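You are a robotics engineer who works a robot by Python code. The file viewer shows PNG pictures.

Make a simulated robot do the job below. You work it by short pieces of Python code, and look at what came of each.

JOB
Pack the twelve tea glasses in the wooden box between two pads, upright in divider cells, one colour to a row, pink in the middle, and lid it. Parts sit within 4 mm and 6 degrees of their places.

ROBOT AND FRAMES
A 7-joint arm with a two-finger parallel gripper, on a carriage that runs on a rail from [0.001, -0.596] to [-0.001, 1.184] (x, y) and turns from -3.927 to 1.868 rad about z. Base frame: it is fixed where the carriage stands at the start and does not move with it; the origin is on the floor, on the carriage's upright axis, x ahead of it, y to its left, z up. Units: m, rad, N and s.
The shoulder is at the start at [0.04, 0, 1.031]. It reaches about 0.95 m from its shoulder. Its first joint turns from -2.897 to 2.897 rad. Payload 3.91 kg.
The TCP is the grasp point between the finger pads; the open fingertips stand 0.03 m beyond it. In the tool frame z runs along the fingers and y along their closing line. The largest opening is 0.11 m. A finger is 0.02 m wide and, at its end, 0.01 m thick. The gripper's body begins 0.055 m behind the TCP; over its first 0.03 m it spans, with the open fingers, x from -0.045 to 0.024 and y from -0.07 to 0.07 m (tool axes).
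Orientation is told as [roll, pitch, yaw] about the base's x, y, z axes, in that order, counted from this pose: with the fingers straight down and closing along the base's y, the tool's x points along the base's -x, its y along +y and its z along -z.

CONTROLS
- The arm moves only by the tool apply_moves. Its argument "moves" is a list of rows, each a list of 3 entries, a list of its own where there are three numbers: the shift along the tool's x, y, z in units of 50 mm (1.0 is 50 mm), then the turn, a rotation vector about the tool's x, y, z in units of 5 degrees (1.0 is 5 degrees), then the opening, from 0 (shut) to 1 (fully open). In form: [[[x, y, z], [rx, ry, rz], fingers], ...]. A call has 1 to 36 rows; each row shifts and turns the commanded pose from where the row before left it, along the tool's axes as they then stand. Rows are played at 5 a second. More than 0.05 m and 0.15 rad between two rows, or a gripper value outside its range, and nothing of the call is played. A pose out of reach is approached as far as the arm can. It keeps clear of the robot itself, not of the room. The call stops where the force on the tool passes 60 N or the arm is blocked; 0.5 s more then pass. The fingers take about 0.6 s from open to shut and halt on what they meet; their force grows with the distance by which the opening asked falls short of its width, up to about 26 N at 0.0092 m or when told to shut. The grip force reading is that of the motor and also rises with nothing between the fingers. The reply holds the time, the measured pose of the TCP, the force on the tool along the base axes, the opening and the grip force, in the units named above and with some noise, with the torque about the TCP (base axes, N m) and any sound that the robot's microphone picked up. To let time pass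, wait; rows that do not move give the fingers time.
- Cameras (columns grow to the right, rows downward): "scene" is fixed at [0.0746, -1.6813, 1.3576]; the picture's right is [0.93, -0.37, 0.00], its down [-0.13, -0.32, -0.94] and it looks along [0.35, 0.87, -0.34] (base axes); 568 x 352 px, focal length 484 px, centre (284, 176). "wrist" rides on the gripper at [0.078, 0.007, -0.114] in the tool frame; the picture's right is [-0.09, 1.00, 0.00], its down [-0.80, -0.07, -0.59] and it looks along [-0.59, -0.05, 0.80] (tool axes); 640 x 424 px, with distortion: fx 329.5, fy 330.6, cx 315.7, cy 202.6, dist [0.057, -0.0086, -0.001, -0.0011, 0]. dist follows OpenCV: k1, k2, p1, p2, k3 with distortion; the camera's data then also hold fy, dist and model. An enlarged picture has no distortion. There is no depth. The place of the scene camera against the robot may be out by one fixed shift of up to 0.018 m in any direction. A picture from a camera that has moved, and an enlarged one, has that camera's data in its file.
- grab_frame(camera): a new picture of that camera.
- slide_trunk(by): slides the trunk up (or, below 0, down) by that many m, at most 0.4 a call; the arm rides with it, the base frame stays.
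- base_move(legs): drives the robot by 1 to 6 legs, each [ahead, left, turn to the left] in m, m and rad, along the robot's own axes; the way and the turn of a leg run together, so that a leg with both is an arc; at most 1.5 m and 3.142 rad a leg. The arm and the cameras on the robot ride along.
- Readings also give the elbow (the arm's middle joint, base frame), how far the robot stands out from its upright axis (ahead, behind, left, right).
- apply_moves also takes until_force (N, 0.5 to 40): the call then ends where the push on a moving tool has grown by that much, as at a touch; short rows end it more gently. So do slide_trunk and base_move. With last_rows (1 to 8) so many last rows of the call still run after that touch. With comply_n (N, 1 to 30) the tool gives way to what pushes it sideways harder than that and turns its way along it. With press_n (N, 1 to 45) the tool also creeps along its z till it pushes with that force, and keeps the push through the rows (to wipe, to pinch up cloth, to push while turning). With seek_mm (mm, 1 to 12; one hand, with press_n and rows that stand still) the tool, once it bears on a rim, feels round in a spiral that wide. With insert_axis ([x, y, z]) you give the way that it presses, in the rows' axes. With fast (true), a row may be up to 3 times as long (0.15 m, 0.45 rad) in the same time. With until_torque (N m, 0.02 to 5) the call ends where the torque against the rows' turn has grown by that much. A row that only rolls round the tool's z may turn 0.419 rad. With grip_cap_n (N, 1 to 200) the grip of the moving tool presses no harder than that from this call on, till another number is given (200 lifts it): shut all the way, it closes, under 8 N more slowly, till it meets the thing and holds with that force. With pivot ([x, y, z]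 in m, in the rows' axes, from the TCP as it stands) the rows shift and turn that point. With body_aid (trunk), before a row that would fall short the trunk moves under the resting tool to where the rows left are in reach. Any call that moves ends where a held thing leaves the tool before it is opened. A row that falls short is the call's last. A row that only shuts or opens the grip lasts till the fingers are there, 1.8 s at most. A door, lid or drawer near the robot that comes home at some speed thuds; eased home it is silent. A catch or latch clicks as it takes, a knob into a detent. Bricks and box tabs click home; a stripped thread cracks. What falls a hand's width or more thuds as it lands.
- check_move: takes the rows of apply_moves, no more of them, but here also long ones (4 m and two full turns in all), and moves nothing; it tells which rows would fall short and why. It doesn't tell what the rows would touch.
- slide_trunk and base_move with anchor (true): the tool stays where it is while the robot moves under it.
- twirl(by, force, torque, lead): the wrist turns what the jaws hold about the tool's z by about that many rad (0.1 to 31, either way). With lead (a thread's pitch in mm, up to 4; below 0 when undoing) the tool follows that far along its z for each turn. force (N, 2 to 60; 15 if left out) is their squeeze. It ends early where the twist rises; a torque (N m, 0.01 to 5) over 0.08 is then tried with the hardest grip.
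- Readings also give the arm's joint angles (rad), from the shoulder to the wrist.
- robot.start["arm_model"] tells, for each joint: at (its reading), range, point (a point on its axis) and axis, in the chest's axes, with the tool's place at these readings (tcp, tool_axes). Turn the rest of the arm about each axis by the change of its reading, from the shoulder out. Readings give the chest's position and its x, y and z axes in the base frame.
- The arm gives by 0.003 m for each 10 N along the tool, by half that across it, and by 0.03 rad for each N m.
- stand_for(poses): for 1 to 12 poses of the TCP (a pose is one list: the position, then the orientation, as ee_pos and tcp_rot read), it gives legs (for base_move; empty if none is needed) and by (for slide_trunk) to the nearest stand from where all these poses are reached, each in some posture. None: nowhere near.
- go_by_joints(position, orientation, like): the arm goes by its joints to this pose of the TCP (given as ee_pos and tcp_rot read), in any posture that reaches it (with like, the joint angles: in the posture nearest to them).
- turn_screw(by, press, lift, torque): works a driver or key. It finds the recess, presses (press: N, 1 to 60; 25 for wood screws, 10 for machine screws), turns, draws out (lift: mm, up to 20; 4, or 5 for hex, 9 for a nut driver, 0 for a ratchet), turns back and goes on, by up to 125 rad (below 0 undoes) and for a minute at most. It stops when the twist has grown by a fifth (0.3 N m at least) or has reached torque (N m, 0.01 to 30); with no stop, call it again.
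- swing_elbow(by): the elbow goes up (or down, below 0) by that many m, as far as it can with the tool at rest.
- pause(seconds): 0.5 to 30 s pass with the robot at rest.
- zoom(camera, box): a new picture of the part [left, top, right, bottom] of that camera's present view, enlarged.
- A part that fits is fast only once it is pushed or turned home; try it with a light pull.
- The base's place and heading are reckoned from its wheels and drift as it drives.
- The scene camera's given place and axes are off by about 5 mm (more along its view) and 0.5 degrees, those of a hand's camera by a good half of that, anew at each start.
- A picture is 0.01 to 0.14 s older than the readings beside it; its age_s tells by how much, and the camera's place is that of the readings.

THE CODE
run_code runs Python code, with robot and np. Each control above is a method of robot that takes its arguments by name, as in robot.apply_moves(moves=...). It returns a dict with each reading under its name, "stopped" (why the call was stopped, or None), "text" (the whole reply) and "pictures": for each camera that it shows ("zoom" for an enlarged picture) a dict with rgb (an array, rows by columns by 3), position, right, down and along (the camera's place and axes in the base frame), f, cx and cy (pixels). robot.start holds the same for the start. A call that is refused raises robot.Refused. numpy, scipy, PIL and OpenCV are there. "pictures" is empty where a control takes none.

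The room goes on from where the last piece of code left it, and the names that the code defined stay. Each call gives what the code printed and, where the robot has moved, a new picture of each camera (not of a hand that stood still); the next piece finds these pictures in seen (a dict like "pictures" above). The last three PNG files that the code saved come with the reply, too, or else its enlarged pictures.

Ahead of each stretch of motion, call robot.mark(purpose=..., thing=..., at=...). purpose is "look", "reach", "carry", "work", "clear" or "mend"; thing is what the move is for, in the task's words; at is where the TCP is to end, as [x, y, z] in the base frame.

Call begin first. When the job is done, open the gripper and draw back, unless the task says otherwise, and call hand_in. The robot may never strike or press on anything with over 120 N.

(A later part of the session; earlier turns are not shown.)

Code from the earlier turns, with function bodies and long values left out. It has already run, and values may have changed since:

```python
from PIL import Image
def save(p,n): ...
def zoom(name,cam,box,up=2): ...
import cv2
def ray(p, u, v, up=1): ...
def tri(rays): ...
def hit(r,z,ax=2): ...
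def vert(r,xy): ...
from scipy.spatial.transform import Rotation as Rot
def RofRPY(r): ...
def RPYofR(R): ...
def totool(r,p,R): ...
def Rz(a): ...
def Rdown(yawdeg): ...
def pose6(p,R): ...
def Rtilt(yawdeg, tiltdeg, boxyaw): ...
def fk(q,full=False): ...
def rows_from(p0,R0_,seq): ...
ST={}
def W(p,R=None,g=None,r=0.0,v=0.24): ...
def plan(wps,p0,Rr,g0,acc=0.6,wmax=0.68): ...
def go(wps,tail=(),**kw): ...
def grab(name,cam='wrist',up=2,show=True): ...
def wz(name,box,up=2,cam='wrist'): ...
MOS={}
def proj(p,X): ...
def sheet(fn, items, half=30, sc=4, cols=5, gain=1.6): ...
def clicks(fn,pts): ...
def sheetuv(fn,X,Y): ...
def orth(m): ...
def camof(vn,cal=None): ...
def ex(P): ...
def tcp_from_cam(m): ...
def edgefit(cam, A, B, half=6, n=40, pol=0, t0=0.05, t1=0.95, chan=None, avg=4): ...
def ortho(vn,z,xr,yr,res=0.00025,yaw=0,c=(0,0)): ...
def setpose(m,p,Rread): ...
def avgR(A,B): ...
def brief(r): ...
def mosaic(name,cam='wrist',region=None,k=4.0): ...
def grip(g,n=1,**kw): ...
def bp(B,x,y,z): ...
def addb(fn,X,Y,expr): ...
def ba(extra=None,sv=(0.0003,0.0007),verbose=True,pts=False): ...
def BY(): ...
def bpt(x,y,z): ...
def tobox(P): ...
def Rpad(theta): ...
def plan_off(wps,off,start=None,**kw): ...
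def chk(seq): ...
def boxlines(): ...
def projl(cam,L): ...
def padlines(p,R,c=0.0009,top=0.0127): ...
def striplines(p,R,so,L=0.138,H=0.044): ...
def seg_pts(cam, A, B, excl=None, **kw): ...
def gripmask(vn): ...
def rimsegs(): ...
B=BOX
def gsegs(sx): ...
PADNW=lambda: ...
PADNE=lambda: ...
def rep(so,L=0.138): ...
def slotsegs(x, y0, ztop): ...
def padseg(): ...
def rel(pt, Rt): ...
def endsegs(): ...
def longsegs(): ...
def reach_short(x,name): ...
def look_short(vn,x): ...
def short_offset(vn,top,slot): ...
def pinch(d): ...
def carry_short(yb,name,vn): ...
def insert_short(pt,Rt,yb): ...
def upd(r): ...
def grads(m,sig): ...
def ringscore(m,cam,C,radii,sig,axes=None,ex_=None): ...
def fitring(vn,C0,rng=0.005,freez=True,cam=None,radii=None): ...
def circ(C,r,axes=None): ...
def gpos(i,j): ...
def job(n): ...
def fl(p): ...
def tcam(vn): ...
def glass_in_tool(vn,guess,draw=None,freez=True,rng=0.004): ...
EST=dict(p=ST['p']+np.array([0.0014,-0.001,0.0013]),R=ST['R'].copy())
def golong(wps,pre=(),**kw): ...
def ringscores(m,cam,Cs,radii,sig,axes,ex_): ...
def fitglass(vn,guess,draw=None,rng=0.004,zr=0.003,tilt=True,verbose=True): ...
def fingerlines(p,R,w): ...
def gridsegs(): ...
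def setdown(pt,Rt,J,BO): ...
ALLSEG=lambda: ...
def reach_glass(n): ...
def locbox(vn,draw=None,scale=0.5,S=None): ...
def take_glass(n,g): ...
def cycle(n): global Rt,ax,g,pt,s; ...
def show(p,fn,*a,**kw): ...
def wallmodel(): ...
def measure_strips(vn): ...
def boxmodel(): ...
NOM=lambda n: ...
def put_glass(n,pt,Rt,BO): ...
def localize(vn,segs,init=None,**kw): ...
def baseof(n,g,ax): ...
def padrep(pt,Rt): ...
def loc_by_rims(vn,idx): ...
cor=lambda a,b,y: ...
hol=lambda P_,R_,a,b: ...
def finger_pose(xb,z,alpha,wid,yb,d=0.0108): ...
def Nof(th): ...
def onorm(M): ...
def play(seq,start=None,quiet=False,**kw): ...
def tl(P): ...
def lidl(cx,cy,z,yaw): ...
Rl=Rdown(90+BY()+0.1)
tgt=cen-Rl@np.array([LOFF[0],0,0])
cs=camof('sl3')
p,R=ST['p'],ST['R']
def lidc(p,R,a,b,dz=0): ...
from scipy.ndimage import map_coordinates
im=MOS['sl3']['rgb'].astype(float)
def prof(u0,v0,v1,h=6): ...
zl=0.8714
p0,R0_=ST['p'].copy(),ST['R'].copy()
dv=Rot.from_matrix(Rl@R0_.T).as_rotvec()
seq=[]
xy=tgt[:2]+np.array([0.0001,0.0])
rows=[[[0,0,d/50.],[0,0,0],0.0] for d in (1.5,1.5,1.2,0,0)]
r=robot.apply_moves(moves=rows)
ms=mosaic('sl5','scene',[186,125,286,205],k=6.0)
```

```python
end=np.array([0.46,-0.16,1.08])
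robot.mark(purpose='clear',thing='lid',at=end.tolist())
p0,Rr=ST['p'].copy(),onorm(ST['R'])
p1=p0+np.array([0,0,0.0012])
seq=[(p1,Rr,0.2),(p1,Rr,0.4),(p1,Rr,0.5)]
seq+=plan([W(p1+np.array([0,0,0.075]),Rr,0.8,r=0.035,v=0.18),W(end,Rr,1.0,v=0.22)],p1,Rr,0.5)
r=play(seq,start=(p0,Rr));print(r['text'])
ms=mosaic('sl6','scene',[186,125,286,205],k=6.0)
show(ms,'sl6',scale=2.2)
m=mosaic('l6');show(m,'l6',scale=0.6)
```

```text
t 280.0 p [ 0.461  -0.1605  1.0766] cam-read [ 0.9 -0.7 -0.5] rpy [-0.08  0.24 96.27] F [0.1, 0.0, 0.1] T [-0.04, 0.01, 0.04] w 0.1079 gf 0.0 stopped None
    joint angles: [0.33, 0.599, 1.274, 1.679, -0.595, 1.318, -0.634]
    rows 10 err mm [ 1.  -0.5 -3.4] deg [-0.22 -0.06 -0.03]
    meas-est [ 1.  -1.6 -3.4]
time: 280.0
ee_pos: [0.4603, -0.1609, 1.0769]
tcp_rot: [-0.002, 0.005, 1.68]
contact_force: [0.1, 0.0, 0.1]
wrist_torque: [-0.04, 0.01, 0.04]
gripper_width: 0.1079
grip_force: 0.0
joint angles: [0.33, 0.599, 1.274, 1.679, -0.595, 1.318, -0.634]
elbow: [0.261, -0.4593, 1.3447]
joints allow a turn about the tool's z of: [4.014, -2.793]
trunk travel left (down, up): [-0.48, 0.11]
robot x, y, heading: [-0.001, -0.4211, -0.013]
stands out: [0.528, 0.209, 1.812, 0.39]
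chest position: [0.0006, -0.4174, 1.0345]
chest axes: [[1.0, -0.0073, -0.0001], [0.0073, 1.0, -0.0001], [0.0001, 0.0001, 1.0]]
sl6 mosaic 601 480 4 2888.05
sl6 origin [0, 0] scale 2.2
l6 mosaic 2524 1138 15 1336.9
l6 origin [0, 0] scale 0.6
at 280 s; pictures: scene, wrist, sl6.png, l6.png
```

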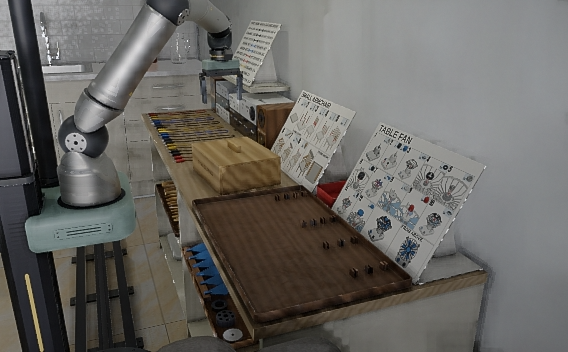

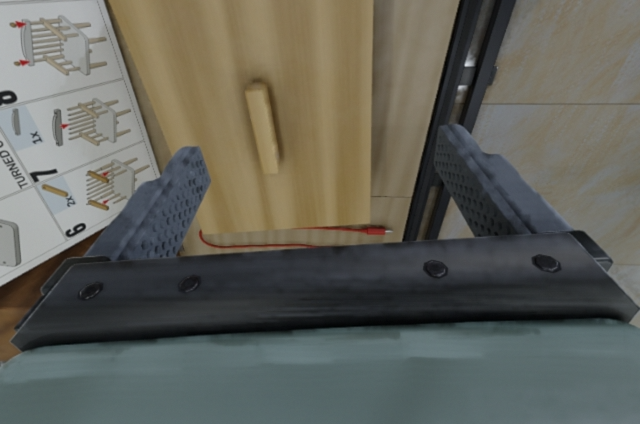

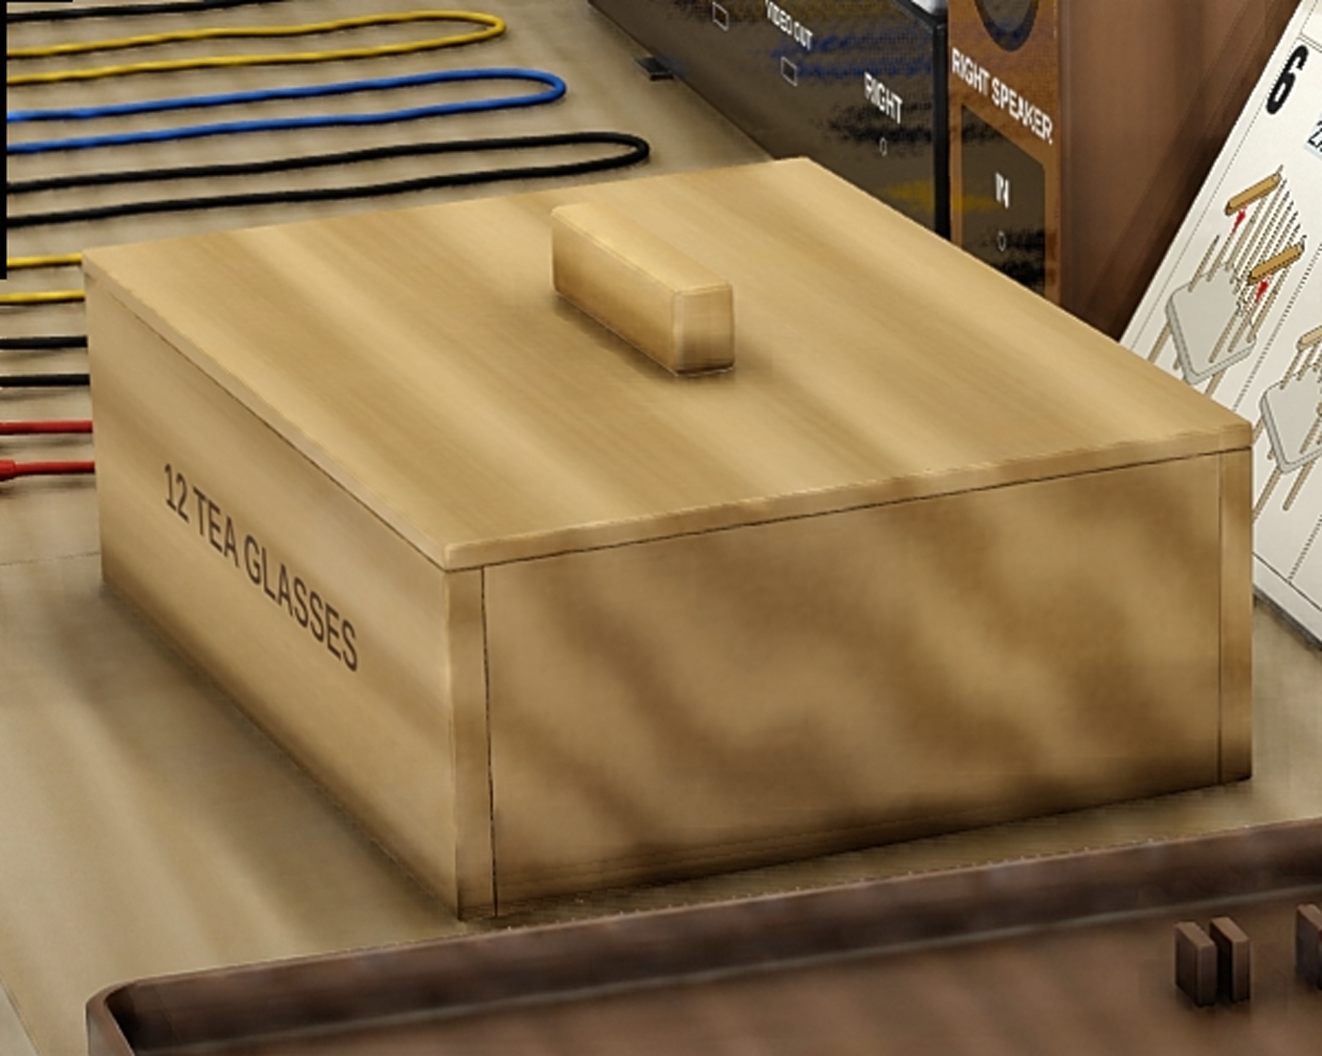

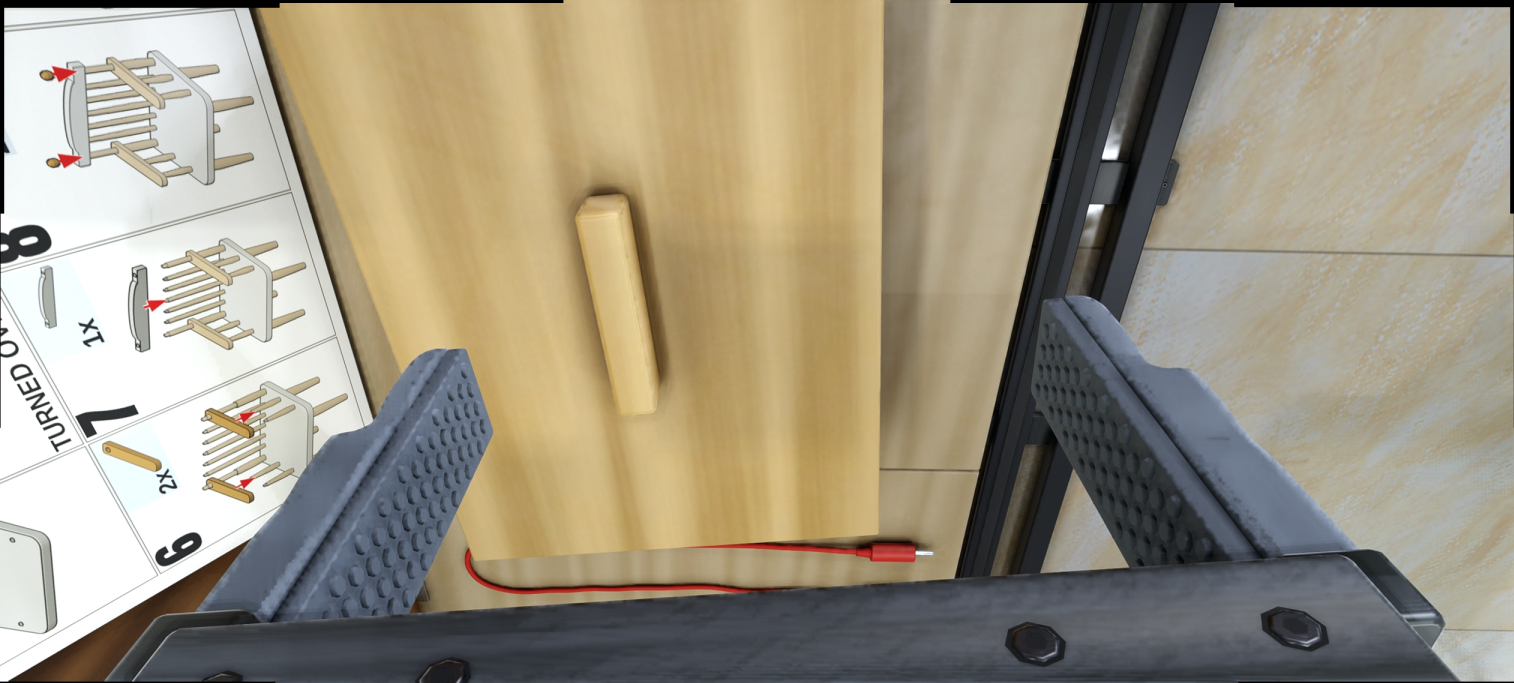

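```python
c=tcam('l6')
for nm,u,v in (('NW',878,534),('NE',473,560),('W edge',884,10),('E edge',262,8)):
    print(nm,(tobox(hit(ray(c,u,v,0.6),0.8571))*1e3).round(1))
cs=camof('sl6')
for nm,u,v in (('SW',444,549),('SE',1251,424),('NW',82,252),('NE',806,157)):
    print('scene',nm,(tobox(hit(ray(cs,u,v,2.2),0.8571))*1e3).round(1))
a=np.array(robot.start['pictures']['scene']['rgb']);b=np.array(seen['scene']['rgb'])
S=np.vstack([a[:,120:500],b[:,120:500]]).astype(np.float32)
S=np.hstack([a[:,120:500],b[:,120:500]]).astype(np.float32)
Image.fromarray(cv2.resize((S*1.6).clip(0,255).astype(np.uint8),None,fx=2.2,fy=2.2,interpolation=cv2.INTER_CUBIC)).save('cmp.png')
```

```text
NW [-109.9  143.6  857.1]
NE [111.7 143.5 857.1]
W edge [-110.2  -99.5  857.1]
E edge [ 110.4 -119.8  857.1]
scene SW [-109.6 -143.4  857.1]
scene SE [ 110.9 -142.7  857.1]
scene NW [-109.9  143.7  857.1]
scene NE [111.3 145.5 857.1]
at 280 s; pictures: cmp.png
```

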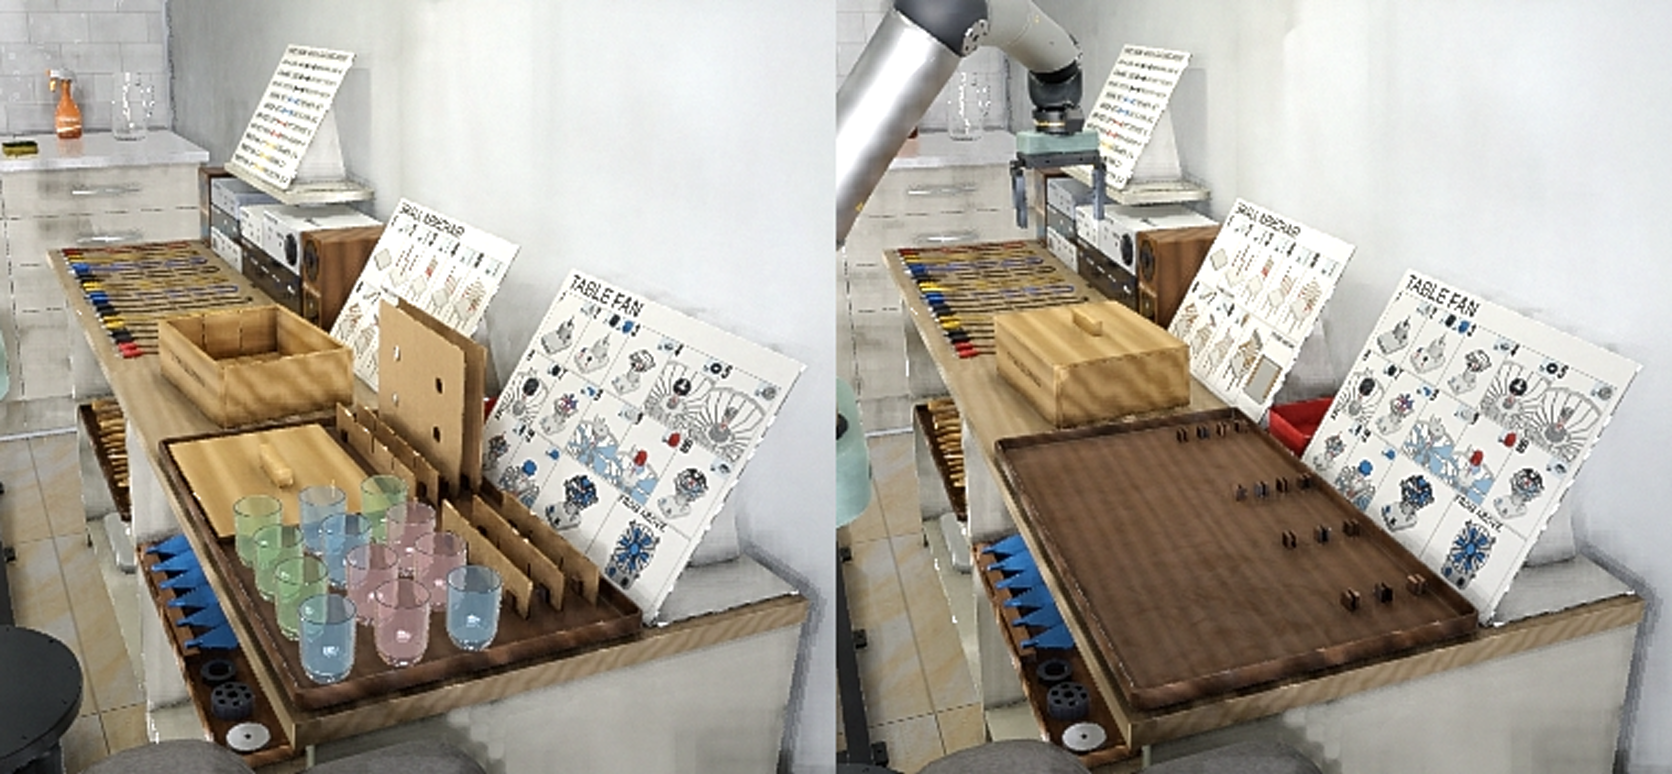

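Request:
hand_in()

```text
Handed in.
```

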